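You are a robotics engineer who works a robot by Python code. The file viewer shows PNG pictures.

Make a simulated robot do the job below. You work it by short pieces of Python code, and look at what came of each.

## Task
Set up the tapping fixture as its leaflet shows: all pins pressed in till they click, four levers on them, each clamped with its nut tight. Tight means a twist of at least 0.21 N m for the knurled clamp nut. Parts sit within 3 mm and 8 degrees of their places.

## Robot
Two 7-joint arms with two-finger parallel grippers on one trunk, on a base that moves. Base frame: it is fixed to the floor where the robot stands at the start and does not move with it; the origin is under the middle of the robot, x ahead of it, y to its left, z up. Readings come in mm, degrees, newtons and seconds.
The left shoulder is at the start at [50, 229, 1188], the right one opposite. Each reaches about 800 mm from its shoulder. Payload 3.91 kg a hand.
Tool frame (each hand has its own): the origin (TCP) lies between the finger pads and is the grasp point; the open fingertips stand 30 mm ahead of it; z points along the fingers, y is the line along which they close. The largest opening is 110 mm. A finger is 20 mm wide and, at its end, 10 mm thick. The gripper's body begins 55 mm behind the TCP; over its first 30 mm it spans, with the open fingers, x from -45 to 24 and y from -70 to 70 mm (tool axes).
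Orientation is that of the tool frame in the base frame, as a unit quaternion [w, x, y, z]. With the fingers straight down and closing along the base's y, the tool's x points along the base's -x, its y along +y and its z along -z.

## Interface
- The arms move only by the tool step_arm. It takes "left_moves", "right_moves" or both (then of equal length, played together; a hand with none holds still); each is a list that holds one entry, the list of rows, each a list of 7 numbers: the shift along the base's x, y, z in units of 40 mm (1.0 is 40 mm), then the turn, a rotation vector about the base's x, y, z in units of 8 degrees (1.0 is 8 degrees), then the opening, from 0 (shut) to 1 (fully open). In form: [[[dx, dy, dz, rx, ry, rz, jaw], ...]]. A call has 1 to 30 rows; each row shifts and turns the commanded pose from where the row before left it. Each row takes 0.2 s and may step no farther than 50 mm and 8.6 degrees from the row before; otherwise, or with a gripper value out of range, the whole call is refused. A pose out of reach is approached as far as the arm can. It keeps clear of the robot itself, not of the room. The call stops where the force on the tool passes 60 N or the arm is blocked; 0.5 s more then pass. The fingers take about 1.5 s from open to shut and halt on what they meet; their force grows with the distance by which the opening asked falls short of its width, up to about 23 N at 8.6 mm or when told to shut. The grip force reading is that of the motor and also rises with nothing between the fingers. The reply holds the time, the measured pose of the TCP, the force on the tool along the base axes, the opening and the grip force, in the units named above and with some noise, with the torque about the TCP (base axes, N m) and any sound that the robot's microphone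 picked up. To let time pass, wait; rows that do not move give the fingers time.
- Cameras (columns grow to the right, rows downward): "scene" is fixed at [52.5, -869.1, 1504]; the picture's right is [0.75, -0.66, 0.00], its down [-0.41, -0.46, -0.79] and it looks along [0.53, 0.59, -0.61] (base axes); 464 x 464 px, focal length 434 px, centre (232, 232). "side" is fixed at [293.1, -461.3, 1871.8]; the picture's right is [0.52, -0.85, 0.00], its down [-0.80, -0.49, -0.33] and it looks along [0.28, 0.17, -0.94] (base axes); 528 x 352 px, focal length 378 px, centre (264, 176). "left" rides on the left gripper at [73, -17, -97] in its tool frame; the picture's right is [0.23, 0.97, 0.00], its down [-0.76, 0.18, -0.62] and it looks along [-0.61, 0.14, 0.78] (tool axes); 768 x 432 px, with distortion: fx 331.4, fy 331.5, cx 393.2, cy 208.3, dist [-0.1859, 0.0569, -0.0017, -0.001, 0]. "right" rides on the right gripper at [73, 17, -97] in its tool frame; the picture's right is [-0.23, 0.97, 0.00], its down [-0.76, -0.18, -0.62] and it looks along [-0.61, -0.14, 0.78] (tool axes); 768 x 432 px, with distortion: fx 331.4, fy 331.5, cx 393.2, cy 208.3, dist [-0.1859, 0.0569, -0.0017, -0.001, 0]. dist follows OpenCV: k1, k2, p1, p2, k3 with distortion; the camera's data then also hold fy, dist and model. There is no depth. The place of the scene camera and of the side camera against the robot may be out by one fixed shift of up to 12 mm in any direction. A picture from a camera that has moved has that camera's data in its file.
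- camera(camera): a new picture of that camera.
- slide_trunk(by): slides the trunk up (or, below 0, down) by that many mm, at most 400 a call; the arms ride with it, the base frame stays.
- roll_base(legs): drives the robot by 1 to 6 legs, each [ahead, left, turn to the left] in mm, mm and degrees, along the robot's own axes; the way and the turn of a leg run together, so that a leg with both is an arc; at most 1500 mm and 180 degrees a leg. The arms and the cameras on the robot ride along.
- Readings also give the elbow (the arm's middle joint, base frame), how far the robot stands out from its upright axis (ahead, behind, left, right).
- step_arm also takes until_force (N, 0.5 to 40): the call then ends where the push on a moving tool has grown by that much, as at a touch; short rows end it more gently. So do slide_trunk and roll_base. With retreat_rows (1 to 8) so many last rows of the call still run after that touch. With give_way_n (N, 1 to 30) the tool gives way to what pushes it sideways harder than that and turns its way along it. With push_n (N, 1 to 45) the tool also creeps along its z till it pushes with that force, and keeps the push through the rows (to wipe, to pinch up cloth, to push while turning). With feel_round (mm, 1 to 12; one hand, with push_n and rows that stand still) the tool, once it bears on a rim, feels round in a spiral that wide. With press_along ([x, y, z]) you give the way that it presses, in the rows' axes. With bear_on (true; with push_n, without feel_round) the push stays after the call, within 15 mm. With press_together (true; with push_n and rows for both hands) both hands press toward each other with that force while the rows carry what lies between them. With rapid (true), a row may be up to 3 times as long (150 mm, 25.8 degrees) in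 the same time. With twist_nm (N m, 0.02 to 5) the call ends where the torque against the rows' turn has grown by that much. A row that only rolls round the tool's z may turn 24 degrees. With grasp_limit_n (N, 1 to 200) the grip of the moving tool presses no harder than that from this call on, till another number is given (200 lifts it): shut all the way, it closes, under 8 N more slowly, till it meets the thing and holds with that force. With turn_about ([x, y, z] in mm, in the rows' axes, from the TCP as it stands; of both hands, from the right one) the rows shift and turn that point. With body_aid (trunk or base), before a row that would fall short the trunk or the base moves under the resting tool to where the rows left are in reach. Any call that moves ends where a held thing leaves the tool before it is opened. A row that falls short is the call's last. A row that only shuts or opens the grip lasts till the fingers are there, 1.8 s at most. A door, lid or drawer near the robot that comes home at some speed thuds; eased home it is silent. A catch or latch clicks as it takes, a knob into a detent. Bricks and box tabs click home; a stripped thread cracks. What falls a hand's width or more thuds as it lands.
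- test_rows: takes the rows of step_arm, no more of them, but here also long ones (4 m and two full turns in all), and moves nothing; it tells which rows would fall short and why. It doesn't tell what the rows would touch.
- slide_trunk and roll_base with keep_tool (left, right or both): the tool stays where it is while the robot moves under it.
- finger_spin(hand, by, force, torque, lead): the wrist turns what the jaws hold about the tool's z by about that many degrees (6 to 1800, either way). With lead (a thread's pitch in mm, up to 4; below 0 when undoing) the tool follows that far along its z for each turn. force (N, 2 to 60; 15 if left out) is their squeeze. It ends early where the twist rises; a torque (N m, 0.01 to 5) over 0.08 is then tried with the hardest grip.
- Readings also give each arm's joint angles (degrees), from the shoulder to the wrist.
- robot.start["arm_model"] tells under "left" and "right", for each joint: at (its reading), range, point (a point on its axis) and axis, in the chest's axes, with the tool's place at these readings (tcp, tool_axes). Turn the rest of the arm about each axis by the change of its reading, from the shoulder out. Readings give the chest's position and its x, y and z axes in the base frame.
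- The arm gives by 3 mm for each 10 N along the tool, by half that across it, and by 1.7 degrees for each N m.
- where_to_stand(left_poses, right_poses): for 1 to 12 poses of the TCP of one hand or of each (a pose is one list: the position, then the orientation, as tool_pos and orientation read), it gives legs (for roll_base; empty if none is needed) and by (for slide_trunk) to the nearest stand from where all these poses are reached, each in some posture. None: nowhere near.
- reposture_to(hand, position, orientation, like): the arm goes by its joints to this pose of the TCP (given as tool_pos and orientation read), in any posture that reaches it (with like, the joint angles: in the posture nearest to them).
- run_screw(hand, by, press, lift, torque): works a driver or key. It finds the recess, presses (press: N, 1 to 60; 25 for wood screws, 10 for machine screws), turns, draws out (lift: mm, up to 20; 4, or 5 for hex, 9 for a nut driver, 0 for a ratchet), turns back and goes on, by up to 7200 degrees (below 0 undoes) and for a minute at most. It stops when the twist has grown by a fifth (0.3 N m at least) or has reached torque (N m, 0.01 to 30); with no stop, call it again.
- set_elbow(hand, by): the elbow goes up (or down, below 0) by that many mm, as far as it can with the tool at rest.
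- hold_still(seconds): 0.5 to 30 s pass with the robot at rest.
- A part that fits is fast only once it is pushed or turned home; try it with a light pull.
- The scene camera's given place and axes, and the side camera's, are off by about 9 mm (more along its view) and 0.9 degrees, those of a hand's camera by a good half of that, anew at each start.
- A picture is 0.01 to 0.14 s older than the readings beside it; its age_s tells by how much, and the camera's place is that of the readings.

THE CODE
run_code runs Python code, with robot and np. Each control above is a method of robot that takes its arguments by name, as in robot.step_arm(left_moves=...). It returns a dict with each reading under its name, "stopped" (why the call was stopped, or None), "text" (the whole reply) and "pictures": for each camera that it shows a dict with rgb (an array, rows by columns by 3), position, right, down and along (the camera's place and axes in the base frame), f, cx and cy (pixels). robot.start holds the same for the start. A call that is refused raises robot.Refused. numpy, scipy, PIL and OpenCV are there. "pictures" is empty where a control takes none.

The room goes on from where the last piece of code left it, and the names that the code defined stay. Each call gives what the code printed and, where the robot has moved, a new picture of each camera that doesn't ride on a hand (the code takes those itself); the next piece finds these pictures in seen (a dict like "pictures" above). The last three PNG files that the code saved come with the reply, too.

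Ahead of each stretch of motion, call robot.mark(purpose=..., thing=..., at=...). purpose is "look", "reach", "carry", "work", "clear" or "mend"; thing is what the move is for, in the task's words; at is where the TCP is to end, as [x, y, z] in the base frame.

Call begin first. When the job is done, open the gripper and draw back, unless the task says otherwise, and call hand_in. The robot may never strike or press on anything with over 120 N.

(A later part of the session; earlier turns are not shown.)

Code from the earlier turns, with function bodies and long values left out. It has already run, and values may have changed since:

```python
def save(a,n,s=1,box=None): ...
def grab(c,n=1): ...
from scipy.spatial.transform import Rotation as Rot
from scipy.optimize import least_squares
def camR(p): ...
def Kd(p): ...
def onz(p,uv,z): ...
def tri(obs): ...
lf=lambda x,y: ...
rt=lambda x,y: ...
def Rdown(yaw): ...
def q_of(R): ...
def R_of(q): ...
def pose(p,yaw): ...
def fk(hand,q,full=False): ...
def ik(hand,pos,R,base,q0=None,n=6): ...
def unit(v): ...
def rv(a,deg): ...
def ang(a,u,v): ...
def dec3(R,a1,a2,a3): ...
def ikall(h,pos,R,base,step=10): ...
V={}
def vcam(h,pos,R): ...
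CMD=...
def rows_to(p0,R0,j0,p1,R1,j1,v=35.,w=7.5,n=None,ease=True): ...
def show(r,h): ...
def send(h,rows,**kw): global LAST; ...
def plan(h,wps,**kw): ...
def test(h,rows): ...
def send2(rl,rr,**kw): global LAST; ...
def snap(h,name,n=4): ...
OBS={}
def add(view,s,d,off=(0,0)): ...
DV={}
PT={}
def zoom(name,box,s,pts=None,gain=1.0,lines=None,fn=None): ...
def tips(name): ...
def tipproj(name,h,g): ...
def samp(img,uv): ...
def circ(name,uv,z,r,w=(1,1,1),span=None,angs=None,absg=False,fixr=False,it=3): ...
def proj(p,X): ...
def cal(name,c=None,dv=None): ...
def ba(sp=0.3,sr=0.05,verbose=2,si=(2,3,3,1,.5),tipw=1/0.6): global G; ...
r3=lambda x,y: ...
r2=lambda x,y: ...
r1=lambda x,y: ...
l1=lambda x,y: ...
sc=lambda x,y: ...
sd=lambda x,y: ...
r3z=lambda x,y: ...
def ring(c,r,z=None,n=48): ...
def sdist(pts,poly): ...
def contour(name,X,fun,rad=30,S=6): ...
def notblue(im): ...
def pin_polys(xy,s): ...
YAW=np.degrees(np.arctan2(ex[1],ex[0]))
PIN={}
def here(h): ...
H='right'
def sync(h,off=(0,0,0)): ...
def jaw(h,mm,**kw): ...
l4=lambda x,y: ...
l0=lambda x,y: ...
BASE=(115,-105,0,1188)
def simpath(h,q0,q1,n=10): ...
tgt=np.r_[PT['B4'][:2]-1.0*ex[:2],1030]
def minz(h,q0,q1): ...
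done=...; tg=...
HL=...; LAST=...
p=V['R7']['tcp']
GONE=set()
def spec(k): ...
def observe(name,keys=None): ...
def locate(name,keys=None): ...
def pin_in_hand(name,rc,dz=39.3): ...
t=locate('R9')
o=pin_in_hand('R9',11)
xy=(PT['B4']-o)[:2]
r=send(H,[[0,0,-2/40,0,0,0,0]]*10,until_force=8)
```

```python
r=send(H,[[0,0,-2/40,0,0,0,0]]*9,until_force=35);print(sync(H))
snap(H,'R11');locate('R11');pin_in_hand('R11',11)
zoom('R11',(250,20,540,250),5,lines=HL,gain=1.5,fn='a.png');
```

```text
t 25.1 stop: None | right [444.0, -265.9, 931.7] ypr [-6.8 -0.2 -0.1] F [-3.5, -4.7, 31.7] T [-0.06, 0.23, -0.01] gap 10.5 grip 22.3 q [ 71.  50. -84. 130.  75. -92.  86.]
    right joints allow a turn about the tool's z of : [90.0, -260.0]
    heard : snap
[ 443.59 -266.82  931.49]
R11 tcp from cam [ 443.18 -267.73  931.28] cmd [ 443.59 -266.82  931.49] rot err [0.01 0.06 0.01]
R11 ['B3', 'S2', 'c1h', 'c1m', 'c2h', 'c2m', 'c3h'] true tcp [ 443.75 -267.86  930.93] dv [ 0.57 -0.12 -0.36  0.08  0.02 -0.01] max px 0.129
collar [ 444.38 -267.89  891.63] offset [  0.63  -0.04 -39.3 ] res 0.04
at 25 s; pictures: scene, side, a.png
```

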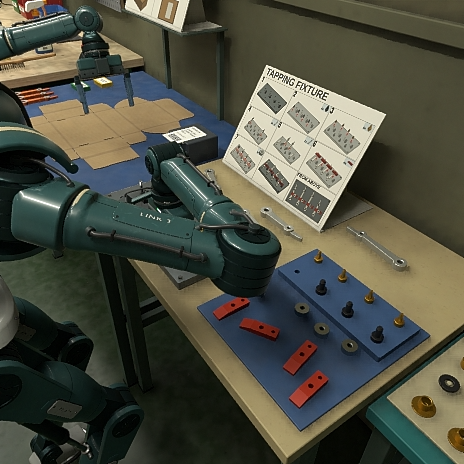

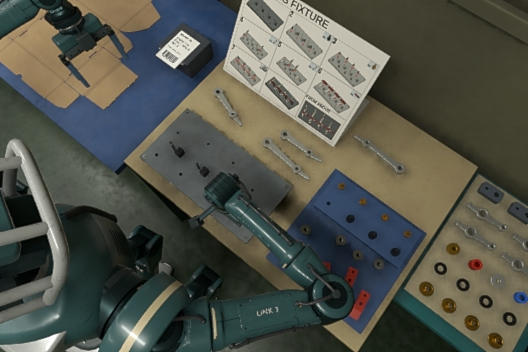

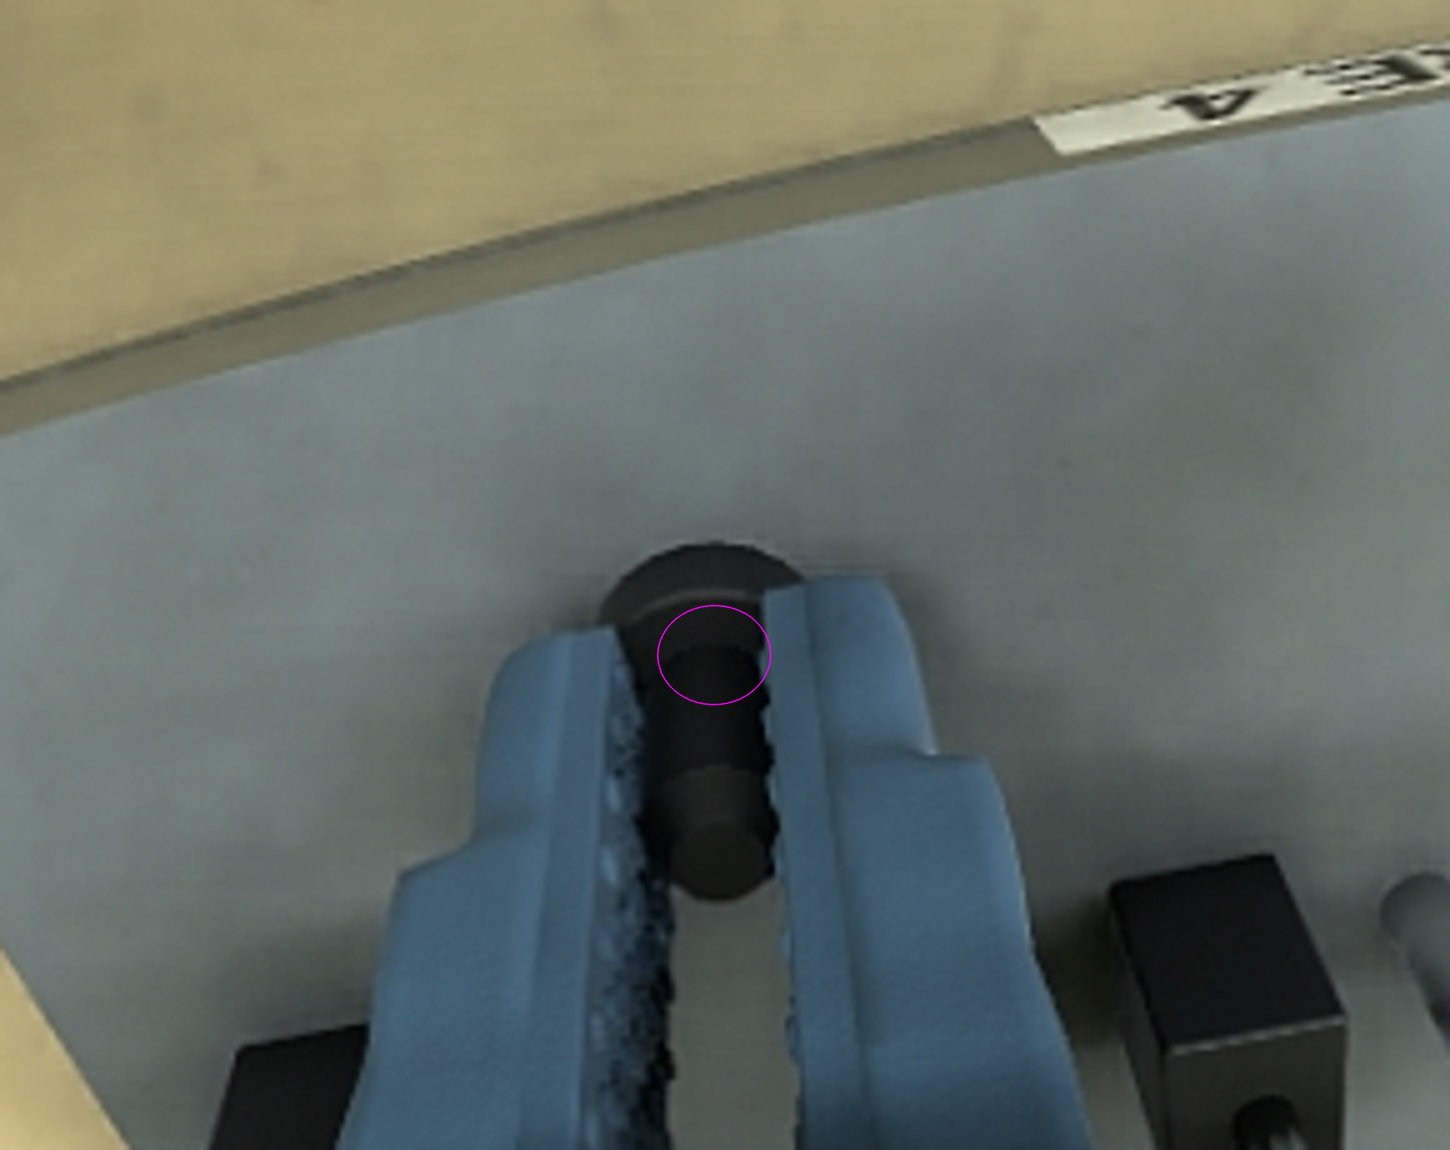

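```python
r=send(H,[[0,0,2/40,0,0,0,0]])
fz=r[H+'_contact_force'][2]
if fz>0:
    d=(fz+5)/2.35
    r=send(H,[[0,0,d/80,0,0,0,0]]*2)
snap(H,'R12');locate('R12')
```

```text
t 25.5 stop: None | right [444.1, -265.9, 931.7] ypr [-6.8 -0.2 -0.1] F [-2.8, -3.3, 27.1] T [-0.06, 0.11, -0.02] gap 10.5 grip 23.2 q [ 71.  50. -84. 130.  75. -92.  86.]
    right joints allow a turn about the tool's z of : [90.0, -260.0]
t 26.2 stop: None | right [444.2, -266.0, 931.7] ypr [-6.8  0.1 -0. ] F [-0.2, 0.9, -6.8] T [0.05, -0.04, 0.04] gap 10.5 grip 22.5 q [ 71.  50. -83. 130.  75. -92.  86.]
    right joints allow a turn about the tool's z of : [90.0, -260.0]
R12 tcp from cam [ 444.04 -266.94  929.68] cmd [ 443.59 -266.82  947.15] rot err [0.13 0.34 0.08]
R12 ['B3', 'S2'] true tcp [ 444.22 -267.76  930.71] dv [ 0.18 -0.82  1.03  0.   -0.01 -0.02] max px 0.056999999999999995
at 26 s; pictures: scene, side
```

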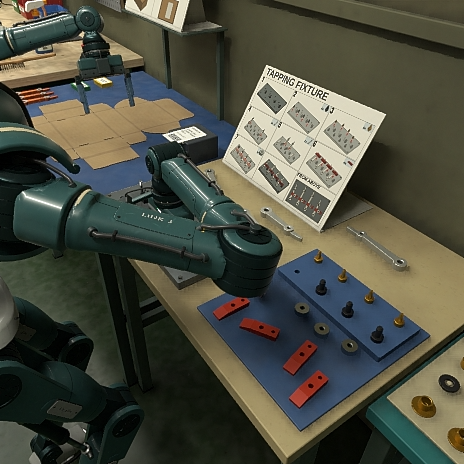

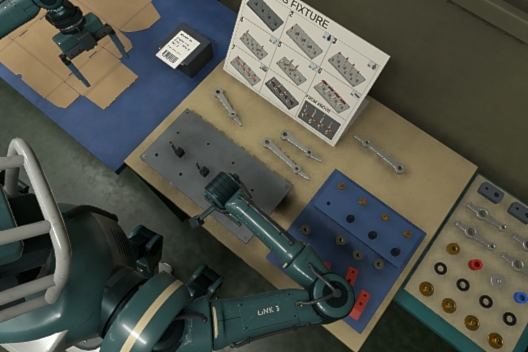

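```python
def path(h,pts,R1=None,jawmm=None,v=42.,acc=16.,rad=35.,rspan=(0.1,0.9),wmax=8.0):
    c=CMD[h];W=[c['p'].copy()]+[np.array(p,float) for p in pts];R0=c['R']
    R1=R0 if R1 is None else (R1 if isinstance(R1,Rot) else Rdown(R1))
    j=c['jaw'] if jawmm is None else jawmm/110.
    Q=[W[0]]
    for i in range(1,len(W)-1):
        a,b=W[i-1]-W[i],W[i+1]-W[i];la,lb=np.linalg.norm(a),np.linalg.norm(b)
        ri=rad[i-1] if isinstance(rad,(list,tuple)) else rad
        A=W[i]+a/la*min(ri,la*(0.9 if i==1 else .5));B=W[i]+b/lb*min(ri,lb*(0.9 if i==len(W)-2 else .5))
        for t in np.linspace(0,1,12): Q.append((1-t)**2*A+2*t*(1-t)*W[i]+t*t*B)
    Q.append(W[-1]);Q=np.array(Q);s=np.r_[0,np.cumsum(np.linalg.norm(np.diff(Q,axis=0),axis=1))];Ltot=s[-1]
    rvv=(R1*R0.inv()).as_rotvec(degrees=True)
    for n in range(1,60):
        k=np.arange(n)+.5;w=np.minimum(v,acc*np.minimum(k,n-k))
        if w.sum()<Ltot: continue
        u=np.r_[0,np.cumsum(w)/w.sum()];tt=np.linspace(0,1,n+1)
        t0,t1=np.interp(rspan,u,tt);f=np.clip((tt-t0)/(t1-t0),0,1)
        if np.diff(f).max()*np.linalg.norm(rvv)<=wmax: break
    X=np.stack([np.interp(u*Ltot,s,Q[:,i]) for i in range(3)],1)
    return [list(d/40)+list(rvv*df/8)+[j] for d,df in zip(np.diff(X,axis=0),np.diff(f))]
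def jrow(mm): return [[0]*6+[mm/110.]]
NS=[20]
def look(h,n=4):
    NS[0]+=1;nm=h[0].upper()+str(NS[0]);snap(h,nm,n);return nm
def rack_pin(name,k):
    rc=11 if k[0]=='k' else 9
    c=cal(name);X=np.r_[PIN[k],889.6];a0=np.degrees(np.arctan2(*(c['position']-X)[1::-1]))
    uv,Y,r,e=circ(name,proj(c,X)[0],X[2],rc,absg=True,span=3,angs=a0+np.arange(-54,55,3),fixr=True,it=4)
    print('rack pin seen',Y,'diff',Y-X,'res',round(e,2));return Y
def to_pin(k,op):
    robot.mark(purpose='clear',thing='pin',at=[*CMD[H]['p'][:2],995])
    jaw(H,op)
    p=CMD[H]['p']
    robot.mark(purpose='reach',thing=('black' if k[0]=='k' else 'brass')+' pin',at=[*PIN[k],929])
    send(H,path(H,[[p[0],p[1],998],[*PIN[k],995],[*PIN[k],960]],YAW,op,rad=30))
    nm=look(H);Y=rack_pin(nm,k)
    zoom(nm,(250,20,540,250),5,lines=[ring(Y,11 if k[0]=='k' else 9)],gain=1.5,fn='a.png')
    return nm,Y
GONE.add('B4')
CMD[H]['p']=np.array([444.1,-267.8,933.2]);CMD[H]['R']=Rdown(YAW)
nm,Y=to_pin('k2',18)
```

```text
t 27.2 stop: None | right [444.4, -266.0, 932.1] ypr [-6.8  0.1 -0. ] F [0.5, 0.4, -0.4] T [0.0, 0.01, 0.0] gap 17.6 grip 0.0 q [ 71.  50. -83. 130.  75. -92.  86.]
    left_mean force : [0.02, 0.29, -0.46]
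    right_mean force : [0.1, 0.06, -0.63]
    right joints allow a turn about the tool's z of : [90.0, -260.0]
t 30.0 stop: None | right [602.0, -542.3, 959.9] ypr [-6.8  0.2 -0. ] F [-0.4, -0.5, -0.7] T [-0.02, -0.01, -0.01] gap 17.6 grip 0.1 q [ 75.  66. -76.  82.  84. -90.  23.]
    right joints allow a turn about the tool's z of : [150.0, -190.0]
R21 tcp from cam [ 601.31 -542.79  959.68] cmd [ 601.17 -542.73  960.  ] rot err [0.12 0.3  0.12]
rack pin seen [ 600.89 -541.81  889.6 ] diff [-0.28  0.91  0.  ] res 0.04
at 30 s; pictures: scene, side, a.png
```

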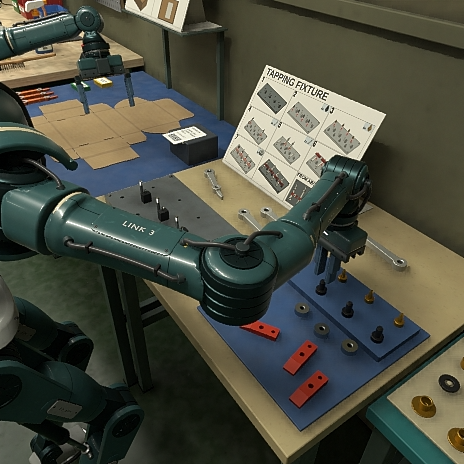

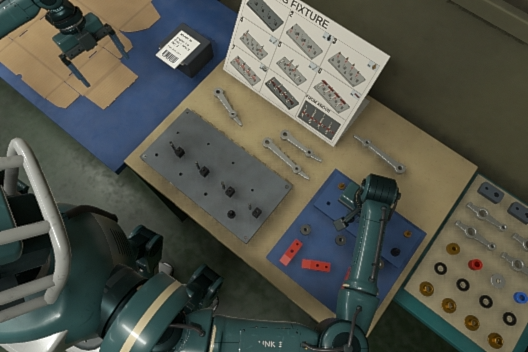

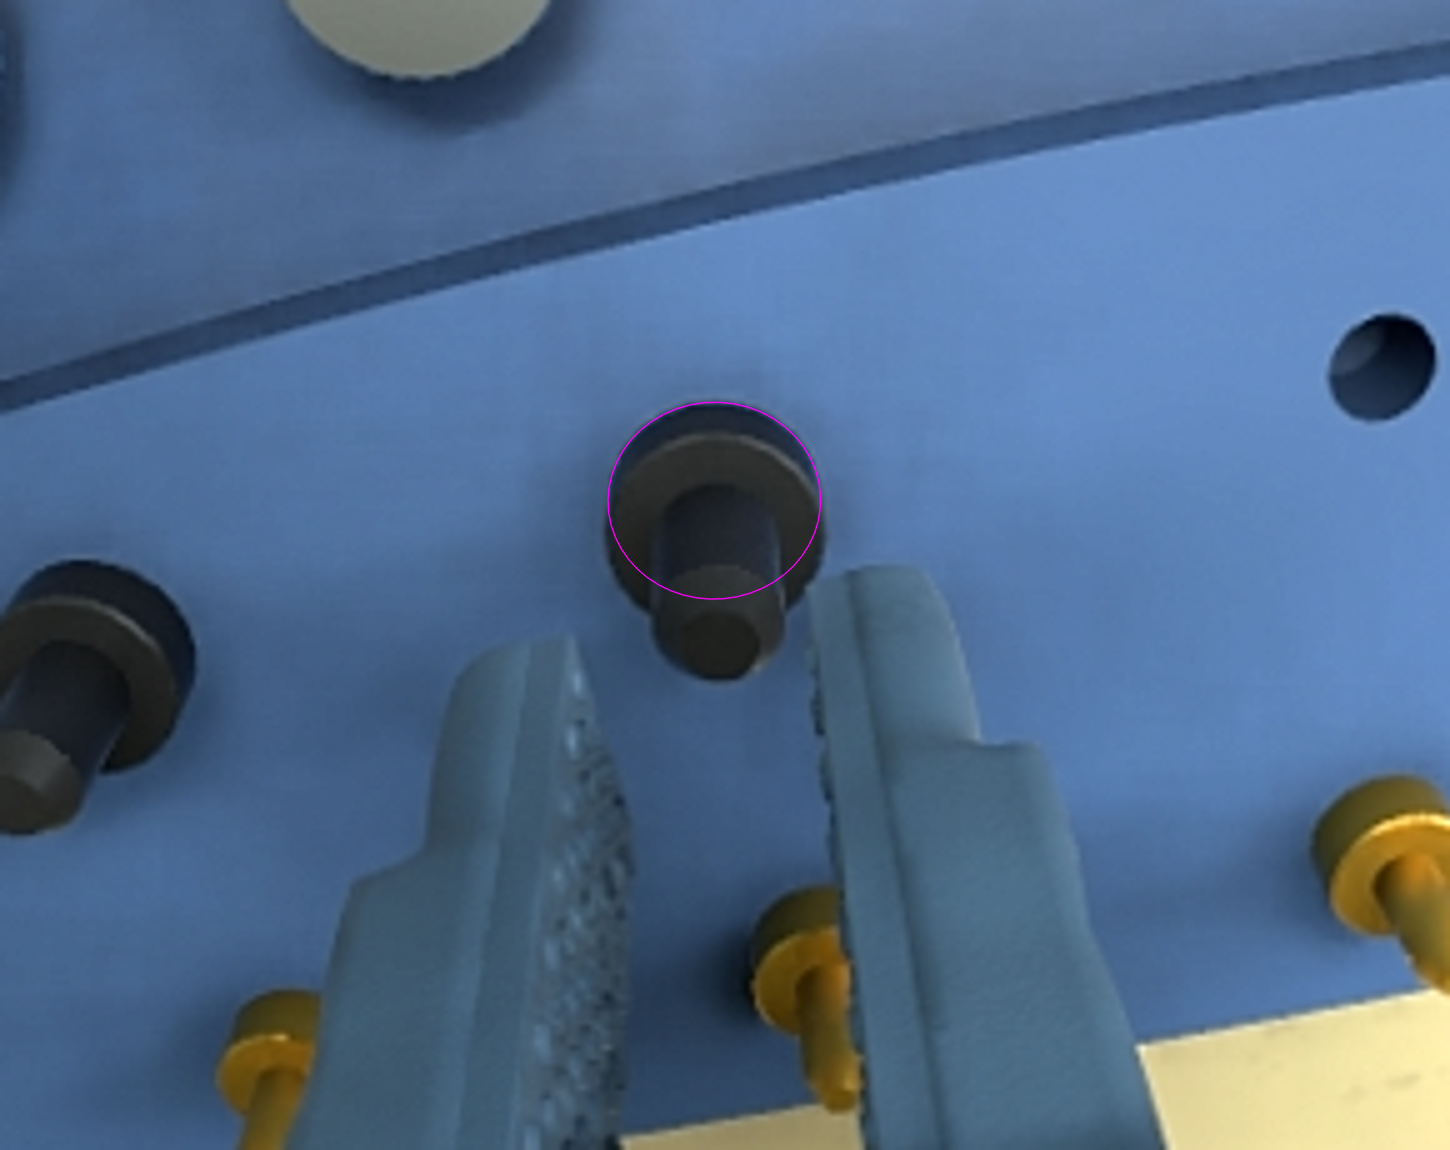

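```python
def pick_pin(nm,Y,k,hole,zg=929.2):
    d=(Y-V[nm]['tcp'])[:2];p=CMD[H]['p'];xy=p[:2]+d
    send(H,path(H,[[*xy,p[2]-8],[*xy,zg]],acc=8,rad=5))
    r=jaw(H,0);g=r[H+'_finger_gap']
    assert (9<g<12.5) if k[0]=='k' else (5<g<8.5),g
    robot.mark(purpose='carry',thing=('black' if k[0]=='k' else 'brass')+' pin',at=[*PT[hole][:2],931])
    rows=path(H,[[*xy,1005],[*PT[hole][:2],1008],[*PT[hole][:2],971]],YAW,0,rad=[45,28])
    tx=robot.test_rows(**{H+'_moves':[[[float(x) for x in row] for row in rows]]})['text'];assert 'every row' in tx,tx
    send(H,rows)
    nm=look(H);t=locate(nm);rc=11 if k[0]=='k' else 9;o=pin_in_hand(nm,rc);print('err',(t+o-PT[hole])[:2])
    zoom(nm,(250,20,540,250),5,lines=HL+[ring(t+o,rc)],gain=1.5,fn='a.png')
    return t,o
t,o=pick_pin(nm,Y,'k2','B3')
```

```text
t 31.2 stop: None | right [601.3, -540.5, 928.6] ypr [-6.8  0.1 -0. ] F [-0.4, 0.1, 0.4] T [-0.05, 0.03, -0.03] gap 17.6 grip 0.1 q [ 71.  65. -76.  82.  83. -86.  23.]
    right joints allow a turn about the tool's z of : [150.0, -190.0]
t 31.8 stop: None | right [601.2, -540.3, 928.7] ypr [-6.8  0.1 -0. ] F [0.2, 0.5, 0.8] T [0.0, 0.02, -0.03] gap 10.7 grip 23.0 q [ 71.  65. -76.  82.  83. -86.  23.]
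    left_mean force : [0.22, -0.08, 0.11]
    right_mean force : [0.02, 0.11, 0.18]
    right joints allow a turn about the tool's z of : [150.0, -190.0]
t 35.0 stop: None | right [456.9, -174.8, 969.8] ypr [-6.8  0.1 -0. ] F [-0.4, -0.2, -0.6] T [0.02, -0.01, -0.02] gap 10.7 grip 23.4 q [ 77.  30. -82. 122.  82. -97.  97.]
    right joints allow a turn about the tool's z of : [80.0, -270.0]
R22 tcp from cam [ 455.49 -175.81  970.97] cmd [ 455.36 -176.25  971.  ] rot err [-0.05  0.29  0.02]
R22 ['B1', 'B2', 'B3', 'S1', 'S2', 'S4', 'c1h', 'c1m', 'c2h', 'c2m'] true tcp [ 455.67 -175.91  970.63] dv [ 0.18 -0.1  -0.34  0.06 -0.02  0.01] max px 0.201
collar [ 455.55 -175.78  931.33] offset [ -0.12   0.13 -39.3 ] res 0.06
err [0.19 0.48]
at 35 s; pictures: scene, side, a.png
```

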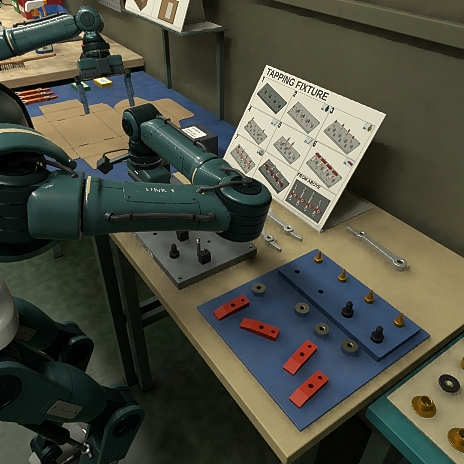

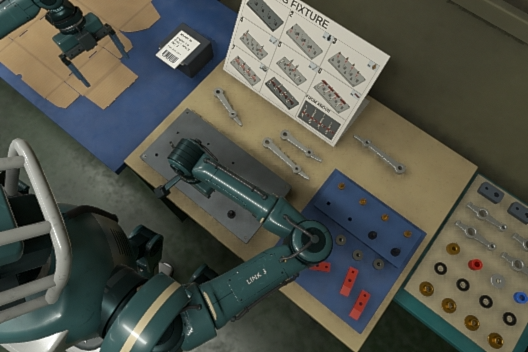

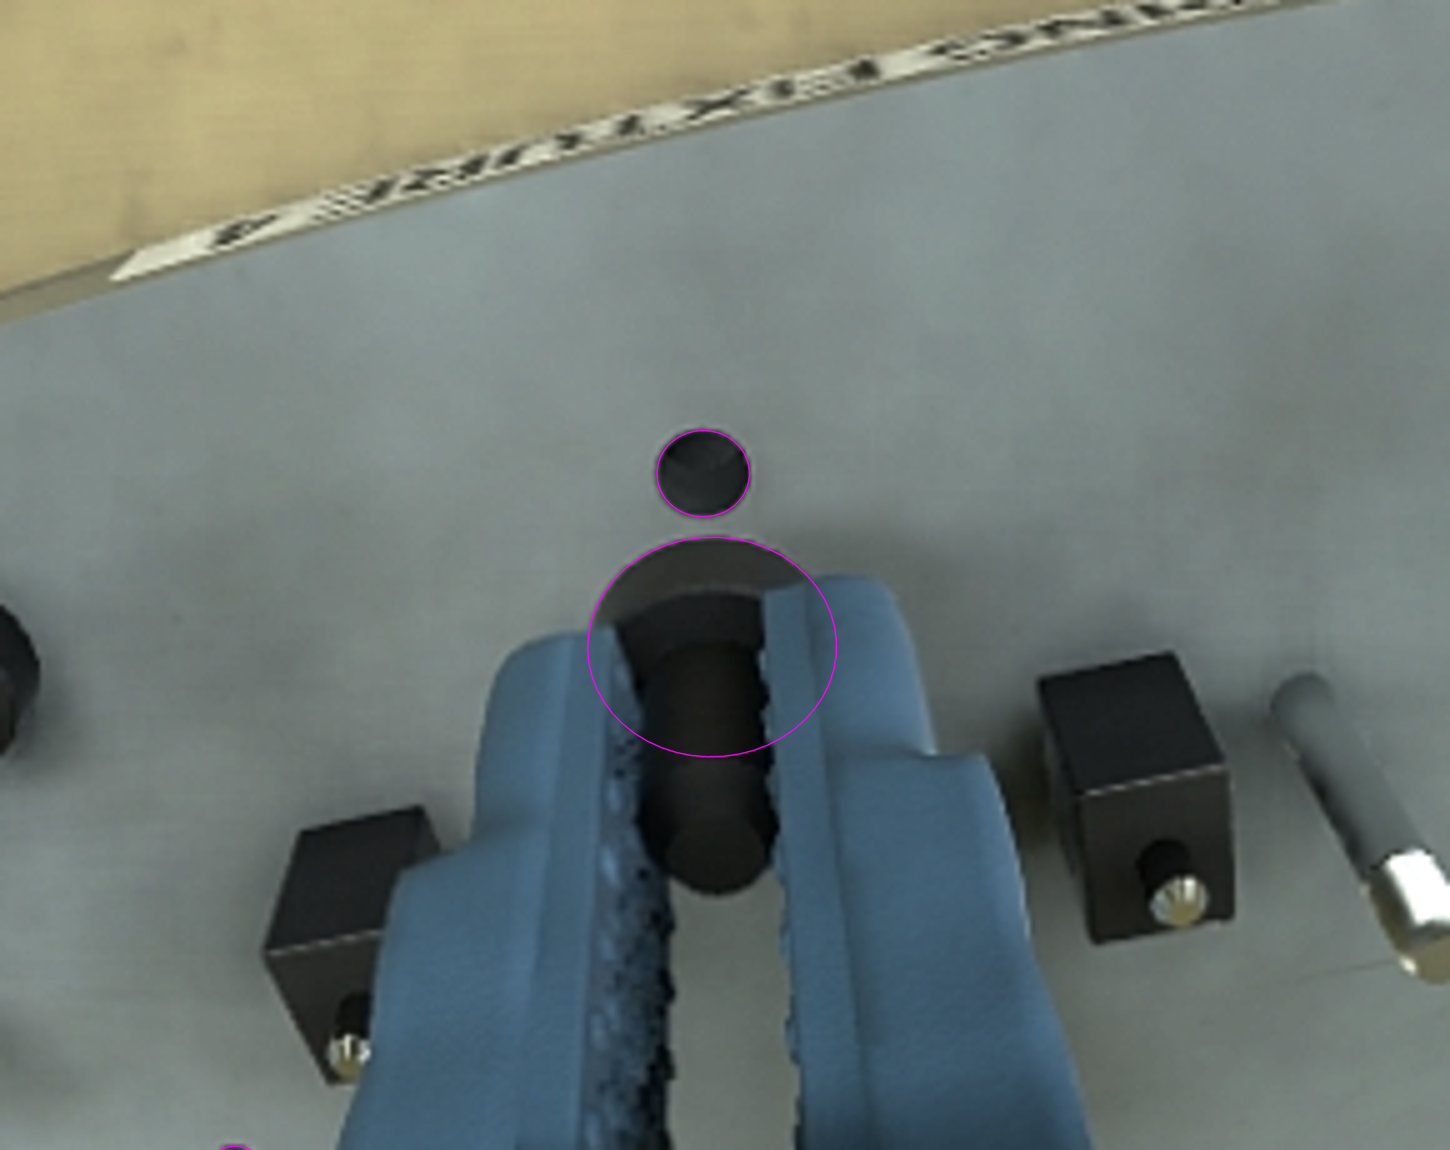

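```python
def press_pin(t,o,hole,thing):
    CMD[H]['p']=t.copy();xy=(PT[hole]-o)[:2]
    r=send(H,path(H,[[*xy,t[2]-12],[*xy,946]],acc=8,rad=6)+[[0,0,-3/40,0,0,0,0]]*3)
    assert r[H+'_contact_force'][2]<5,'not in hole'
    robot.mark(purpose='work',thing=thing,at=[*xy,931])
    r=send(H,[[0,0,-2.45/40,0,0,0,0]]*8)
    assert 'snap' in str(r.get('heard')) and not r['stopped'],'no snap'
    d=(r[H+'_contact_force'][2]+4.5)/2.4
    r=send(H,[[0,0,d/40*k,0,0,0,0] for k in (.45,.35,.2)])
    assert r[H+'_contact_force'][2]<-2 and r[H+'_tool_pos'][2]<933,'pull unclear'
    GONE.add(hole)
press_pin(t,o,'B3','black pin')
nm,Y=to_pin('k3',18)
```

```text
t 36.7 stop: None | right [455.2, -176.7, 938.8] ypr [-6.7  0.   0.2] F [0.9, 0.8, 3.9] T [0.04, -0.05, -0.02] gap 10.7 grip 22.9 q [ 74.  31. -84. 121.  76. -94.  96.]
    right joints allow a turn about the tool's z of : [80.0, -270.0]
t 38.5 stop: None | right [455.5, -175.4, 930.4] ypr [-6.8 -0.1  0. ] F [-2.5, -3.3, 32.0] T [-0.16, 0.18, -0.02] gap 10.7 grip 22.7 q [ 73.  31. -85. 120.  75. -94.  95.]
    right joints allow a turn about the tool's z of : [80.0, -270.0]
    heard : snap
t 39.4 stop: None | right [455.6, -175.4, 930.4] ypr [-6.7  0.1 -0.1] F [0.3, 0.6, -5.6] T [0.03, -0.03, 0.02] gap 10.7 grip 22.9 q [ 73.  31. -85. 121.  76. -94.  96.]
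    right joints allow a turn about the tool's z of : [80.0, -270.0]
t 40.4 stop: None | right [455.8, -175.4, 930.7] ypr [-6.7  0.1 -0.1] F [0.2, 1.3, -0.1] T [-0.02, -0.02, 0.02] gap 17.5 grip 0.0 q [ 73.  31. -85. 121.  75. -94.  96.]
    left_mean force : [0.12, 0.03, 0.13]
    right_mean force : [-0.18, 0.09, -0.51]
    right joints allow a turn about the tool's z of : [80.0, -270.0]
t 44.0 stop: None | right [593.2, -614.5, 958.4] ypr [-6.7  0.2 -0. ] F [-0.4, 0.1, -0.8] T [-0.04, 0.02, 0.0] gap 17.5 grip 0.0 q [ 73.  68. -72.  74.  84. -90.  11.]
    right joints allow a turn about the tool's z of : [160.0, -180.0]
R23 tcp from cam [ 592.1  -612.71  958.03] cmd [ 593.05 -612.35  960.  ] rot err [0.11 0.35 0.04]
rack pin seen [ 591.49 -610.52  889.6 ] diff [-1.56  1.84  0.  ] res 0.03
at 44 s; pictures: scene, side, a.png
```

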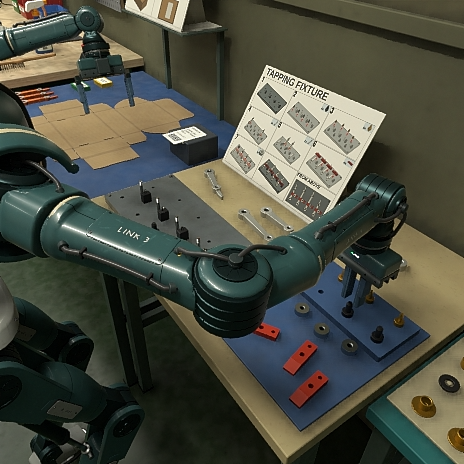

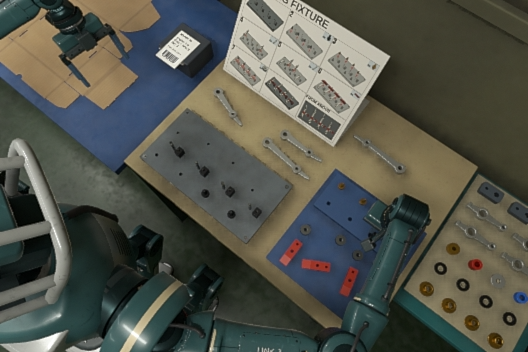

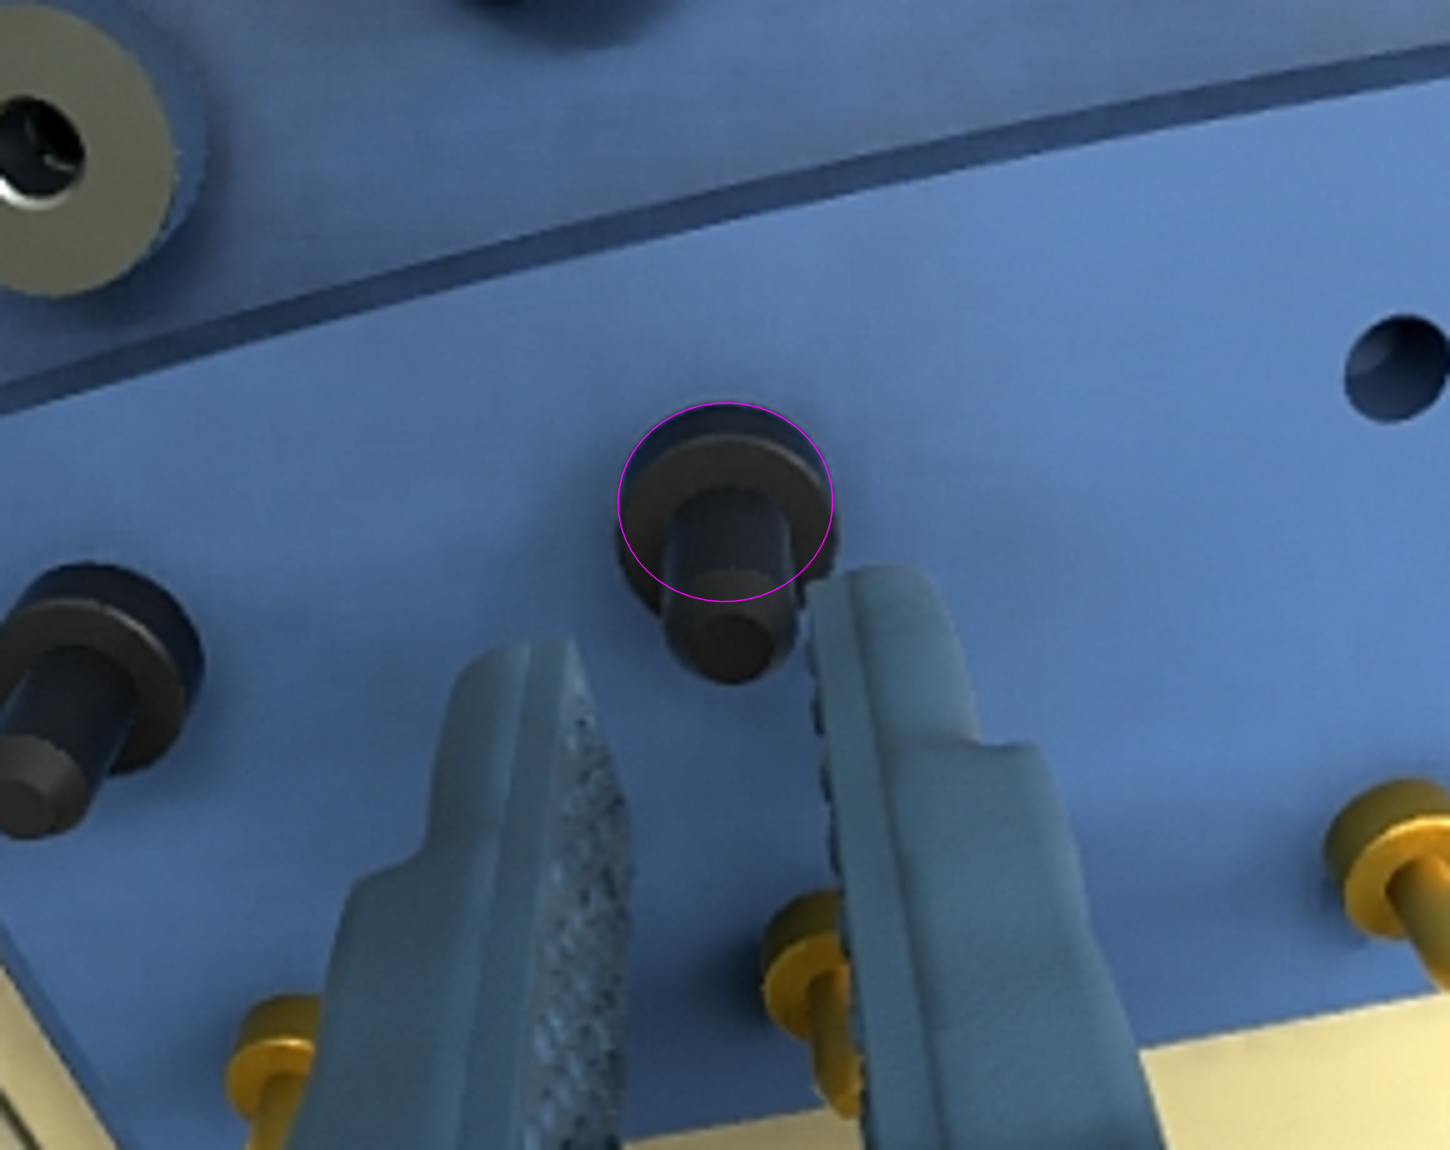

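```python
nm=look(H);Y=rack_pin(nm,'k3');print(Y-V[nm]['tcp'])
```

```text
R24 tcp from cam [ 592.1  -612.71  958.03] cmd [ 593.05 -612.35  960.  ] rot err [0.11 0.35 0.04]
rack pin seen [ 591.49 -610.51  889.6 ] diff [-1.56  1.84  0.  ] res 0.03
[ -0.61   2.2  -68.43]
at 44 s; pictures: none, as the robot has not moved
```

```python
for v,ks in (('R7',['k1']),('R8',['k1']),('R21',['k1']),('R24',['k1','k2'])):
    for k in ks:
        c=cal(v);u,X,r,e=circ(v,proj(c,np.r_[PIN[k],889.6])[0],889.6,5.4,span=3,it=4);print(v,k,X,r,e)
a=rack_pin('R24','k3');print(circ('R24',proj(cal('R24'),PT['N4'])[0],PT['N4'][2],**spec('N4'))[1:],PT['N4'])
CMD[H]['p'][2]=958.8
t,o=pick_pin(nm,Y,'k3','B2')
```

```text
R7 k1 [ 609.51 -473.09  889.6 ] 5.622536761434972 0.03977092666481141
R8 k1 [ 609.75 -473.08  889.6 ] 5.595815112206049 0.08001710862652534
R21 k1 [ 609.08 -472.29  889.6 ] 5.679569662563338 0.024105019986361498
R24 k1 [ 608.07 -471.86  889.6 ] 5.6421066542885585 0.030187340761872683
R24 k2 [ 599.73 -541.19  889.6 ] 5.660058252230441 0.035178878654966717
rack pin seen [ 591.49 -610.51  889.6 ] diff [-1.56  1.84  0.  ] res 0.03
(array([ 534.09, -657.94,  891.25]), np.float64(13.502341419093423), np.float64(0.05546524262054575)) [ 535.53 -660.21  891.25]
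t 45.2 stop: None | right [593.2, -610.2, 929.3] ypr [-6.7  0.2 -0. ] F [0.4, 0.8, 0.2] T [0.02, 0.02, 0.02] gap 17.5 grip 0.1 q [ 73.  68. -77.  74.  85. -85.  11.]
    right joints allow a turn about the tool's z of : [160.0, -180.0]
t 45.8 stop: None | right [591.1, -608.9, 930.2] ypr [-6.7  0.2 -0. ] F [0.3, 0.1, 0.1] T [0.02, -0.03, 0.01] gap 11.0 grip 22.8 q [ 73.  68. -77.  74.  85. -85.  11.]
    left_mean force : [0.09, 0.06, 0.35]
    right_mean force : [0.03, -0.05, -0.14]
    right joints allow a turn about the tool's z of : [160.0, -180.0]
t 49.8 stop: None | right [466.6, -85.2, 969.8] ypr [-6.7  0.1 -0.1] F [0.8, -0.3, -0.6] T [-0.02, -0.01, -0.02] gap 11.0 grip 23.2 q [ 79.  13. -83. 108.  81. -97. 101.]
    right joints allow a turn about the tool's z of : [70.0, -270.0]
R25 tcp from cam [466.27 -86.45 971.21] cmd [466.26 -84.92 971.  ] rot err [0.04 0.14 0.1 ]
R25 ['B1', 'B2', 'S1', 'S4', 'c1h'] true tcp [466.01 -85.86 970.68] dv [-0.27  0.59 -0.52  0.01  0.02 -0.08] max px 0.24899999999999997
collar [466.48 -85.65 931.38] offset [  0.47   0.21 -39.3 ] res 0.05
err [ 0.22 -0.73]
at 50 s; pictures: scene, side, a.png
```

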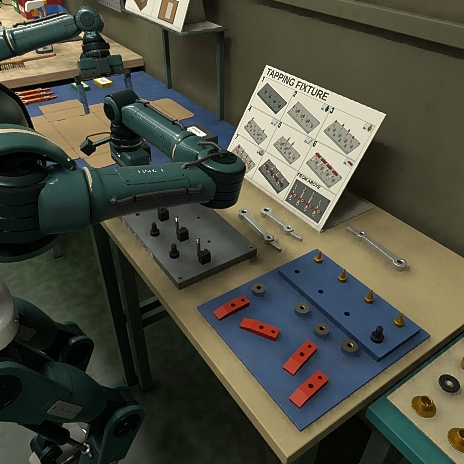

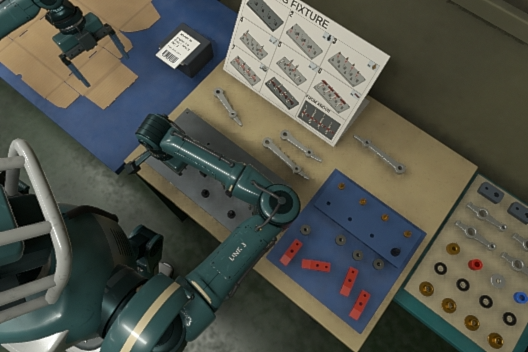

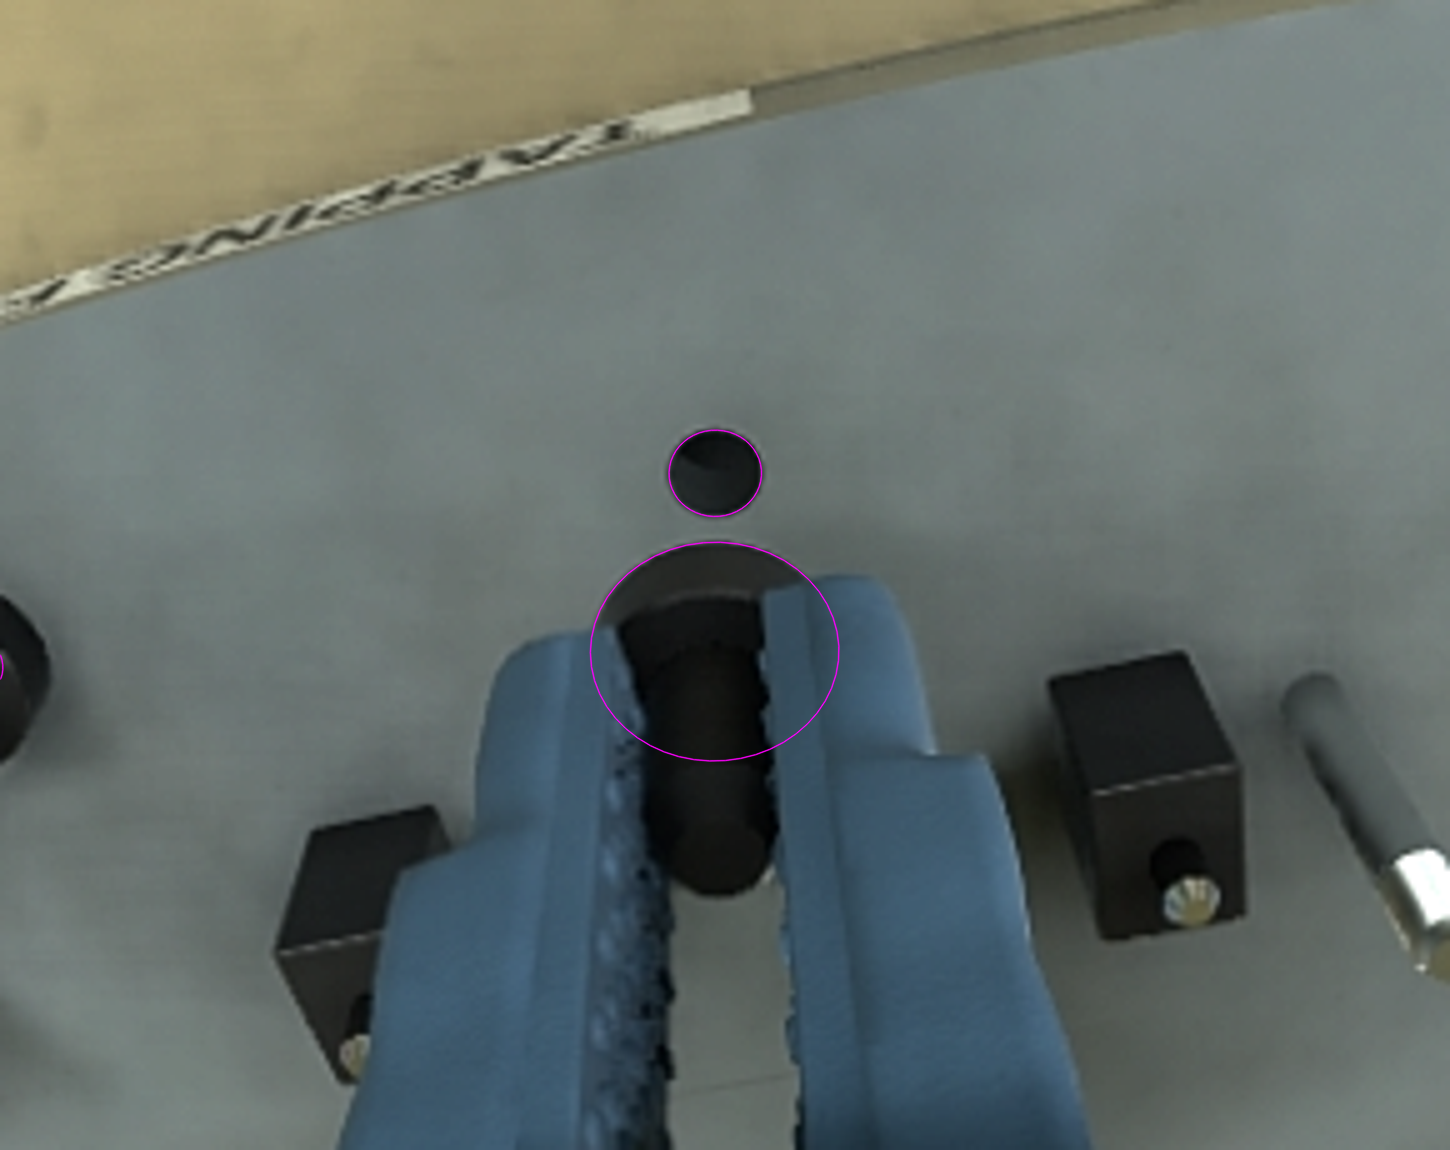

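```python
_spec=spec
def spec(k):
    if k[:2]=='Hk': return dict(r=5.62,span=3)
    if k[:2]=='Hg': return dict(r=4.62,span=3)
    return _spec(k)
for k in 'kg':
    for i in '1234': PT['H'+k+i]=np.r_[PIN[k+i],889.6];GONE.add('H'+k+i)
for i in '123': GONE.discard('Hk'+i)
def to_pin(k,op):
    robot.mark(purpose='clear',thing='pin',at=[*CMD[H]['p'][:2],995])
    jaw(H,18 if LAST[H+'_finger_gap']>9 else 15)
    p=CMD[H]['p']
    robot.mark(purpose='reach',thing=('black' if k[0]=='k' else 'brass')+' pin',at=[*PIN[k],929])
    rows=path(H,[[p[0],p[1],998],[*PIN[k],995],[*PIN[k],960]],YAW,None,rad=30)
    for row in rows[4:]: row[6]=op/110
    tx=robot.test_rows(**{H+'_moves':[[[float(x) for x in row] for row in rows]]})['text'];assert 'every row' in tx,tx
    send(H,rows)
    nm=look(H);t=locate(nm);Y=rack_pin(nm,k)
    if nm not in DV: t=V[nm]['tcp']
    CMD[H]['p']=np.r_[t[:2],(t[2]+CMD[H]['p'][2])/2]
    zoom(nm,(250,20,540,250),5,lines=[ring(Y,11 if k[0]=='k' else 9)],gain=1.5,fn='a.png')
    return nm,Y-(t-V[nm]['tcp'])
press_pin(t,o,'B2','black pin')
nm,Y=to_pin('k4',18)
```

```text
t 51.6 stop: None | right [466.1, -83.8, 940.0] ypr [-6.7  0.2 -0. ] F [-0.1, -0.1, 1.8] T [0.04, 0.02, 0.01] gap 11.0 grip 22.7 q [ 76.  13. -86. 107.  77. -94. 100.]
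    right joints allow a turn about the tool's z of : [80.0, -270.0]
t 53.3 stop: None | right [465.9, -84.5, 930.4] ypr [-6.8 -0.2  0.1] F [-1.9, -3.7, 30.6] T [-0.15, 0.09, 0.02] gap 11.0 grip 23.3 q [ 75.  13. -87. 107.  76. -94. 100.]
    right joints allow a turn about the tool's z of : [80.0, -270.0]
    heard : snap
t 54.1 stop: None | right [466.0, -84.4, 930.4] ypr [-6.7  0.   0. ] F [-0.1, 0.3, -2.6] T [0.02, -0.06, -0.01] gap 11.0 grip 22.9 q [ 75.  13. -87. 107.  76. -94. 100.]
    right joints allow a turn about the tool's z of : [80.0, -270.0]
t 54.7 stop: None | right [465.9, -84.6, 931.9] ypr [-6.7  0.   0. ] F [0.7, 0.2, 0.2] T [-0.02, 0.04, 0.03] gap 17.8 grip 0.0 q [ 75.  13. -87. 107.  76. -94. 100.]
    left_mean force : [0.06, 0.07, 0.2]
    right_mean force : [0.09, -0.11, -1.01]
    right joints allow a turn about the tool's z of : [80.0, -270.0]
t 58.9 stop: None | right [585.3, -680.2, 960.8] ypr [-6.7  0.   0. ] F [0.2, -0.3, 0.3] T [0.0, 0.02, -0.02] gap 17.8 grip 0.0 q [ 74.  69. -73.  61.  84. -90.  -2.]
    right joints allow a turn about the tool's z of : [170.0, -170.0]
R26 tcp from cam [ 583.54 -681.09  962.17] cmd [ 584.86 -681.91  960.  ] rot err [0.07 0.08 0.03]
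R26 ['Hk2', 'Hk3'] true tcp [ 584.77 -682.27  961.  ] dv [ 1.23 -1.18 -1.16 -0.04 -0.    0.03] max px 0.1875
rack pin seen [ 584.64 -682.19  889.6 ] diff [-0.22 -0.27  0.  ] res 0.04
at 59 s; pictures: scene, side, a.png
```

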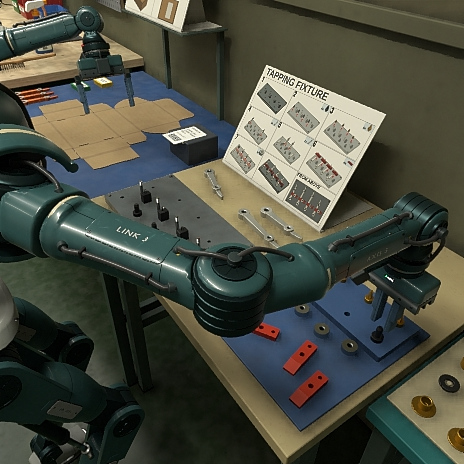

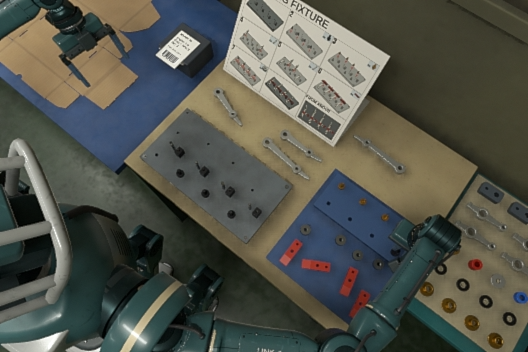

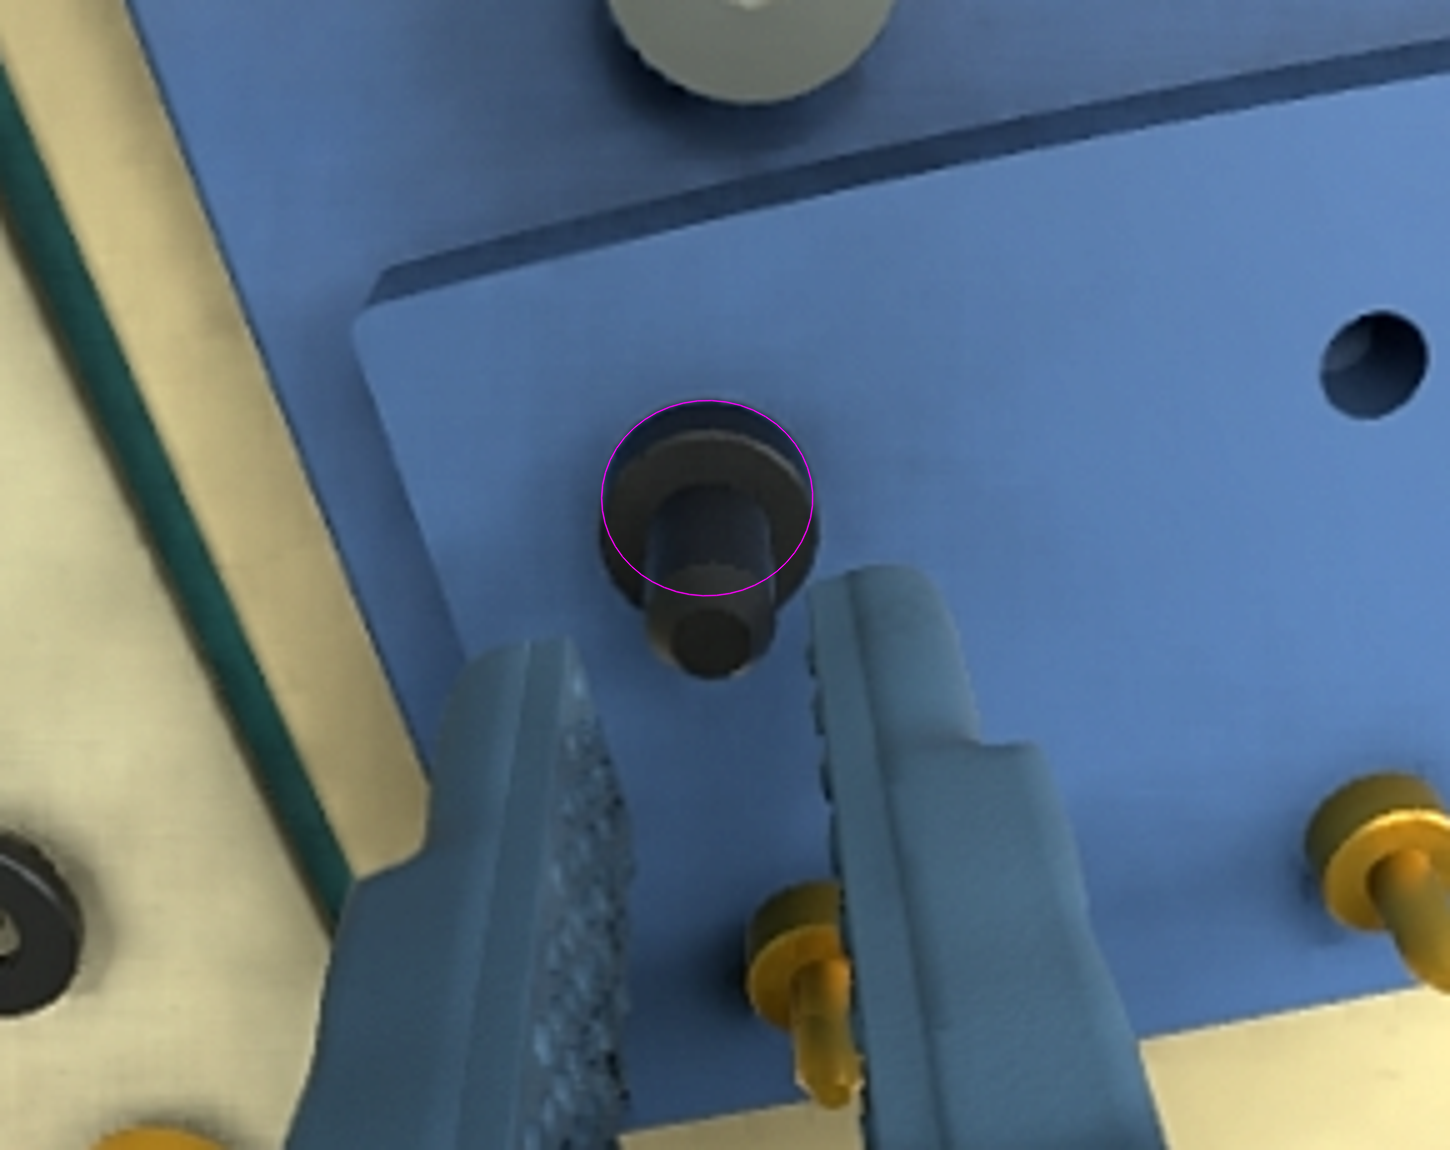

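```python
t,o=pick_pin(nm,Y,'k4','B1');GONE.discard('Hk4')
nl=look('left');zoom(nl,(0,0,768,330),2,fn='b.png');
```

```text
t 60.0 stop: None | right [585.2, -682.4, 928.4] ypr [-6.7  0.   0. ] F [-0.7, 0.9, -0.2] T [0.04, 0.01, -0.05] gap 17.8 grip 0.0 q [ 70.  68. -73.  60.  84. -86.  -3.]
    right joints allow a turn about the tool's z of : [170.0, -170.0]
t 60.6 stop: None | right [585.5, -680.9, 929.9] ypr [-6.7  0.   0. ] F [-0.1, 0.3, -0.4] T [0.05, 0.01, -0.01] gap 11.0 grip 23.1 q [ 70.  68. -73.  60.  84. -86.  -2.]
    left_mean force : [-0.06, -0.04, 0.17]
    right_mean force : [0.28, 0.53, 0.23]
    right joints allow a turn about the tool's z of : [170.0, -170.0]
t 65.4 stop: None | right [477.3, 7.4, 970.4] ypr [-6.7  0.   0. ] F [0.0, 0.0, 0.2] T [0.0, 0.02, 0.0] gap 11.0 grip 23.0 q [ 80.  -4. -84.  89.  80. -96.  99.]
    right joints allow a turn about the tool's z of : [80.0, -270.0]
R27 tcp from cam [477.17   7.41 971.62] cmd [477.24   6.58 971.  ] rot err [0.08 0.2  0.09]
R27 ['B1', 'S3', 'S4'] true tcp [477.1    6.81 971.26] dv [-0.07 -0.6  -0.36 -0.    0.   -0.06] max px 0.111
collar [476.26   7.14 931.96] offset [ -0.84   0.33 -39.3 ] res 0.05
err [-0.98  0.55]
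L28 tcp from cam [ 569.91  191.6  1075.61] cmd [ 570.  190. 1075.] rot err [-0.06 -0.05  0.3 ]
at 65 s; pictures: scene, side, a.png, b.png
```

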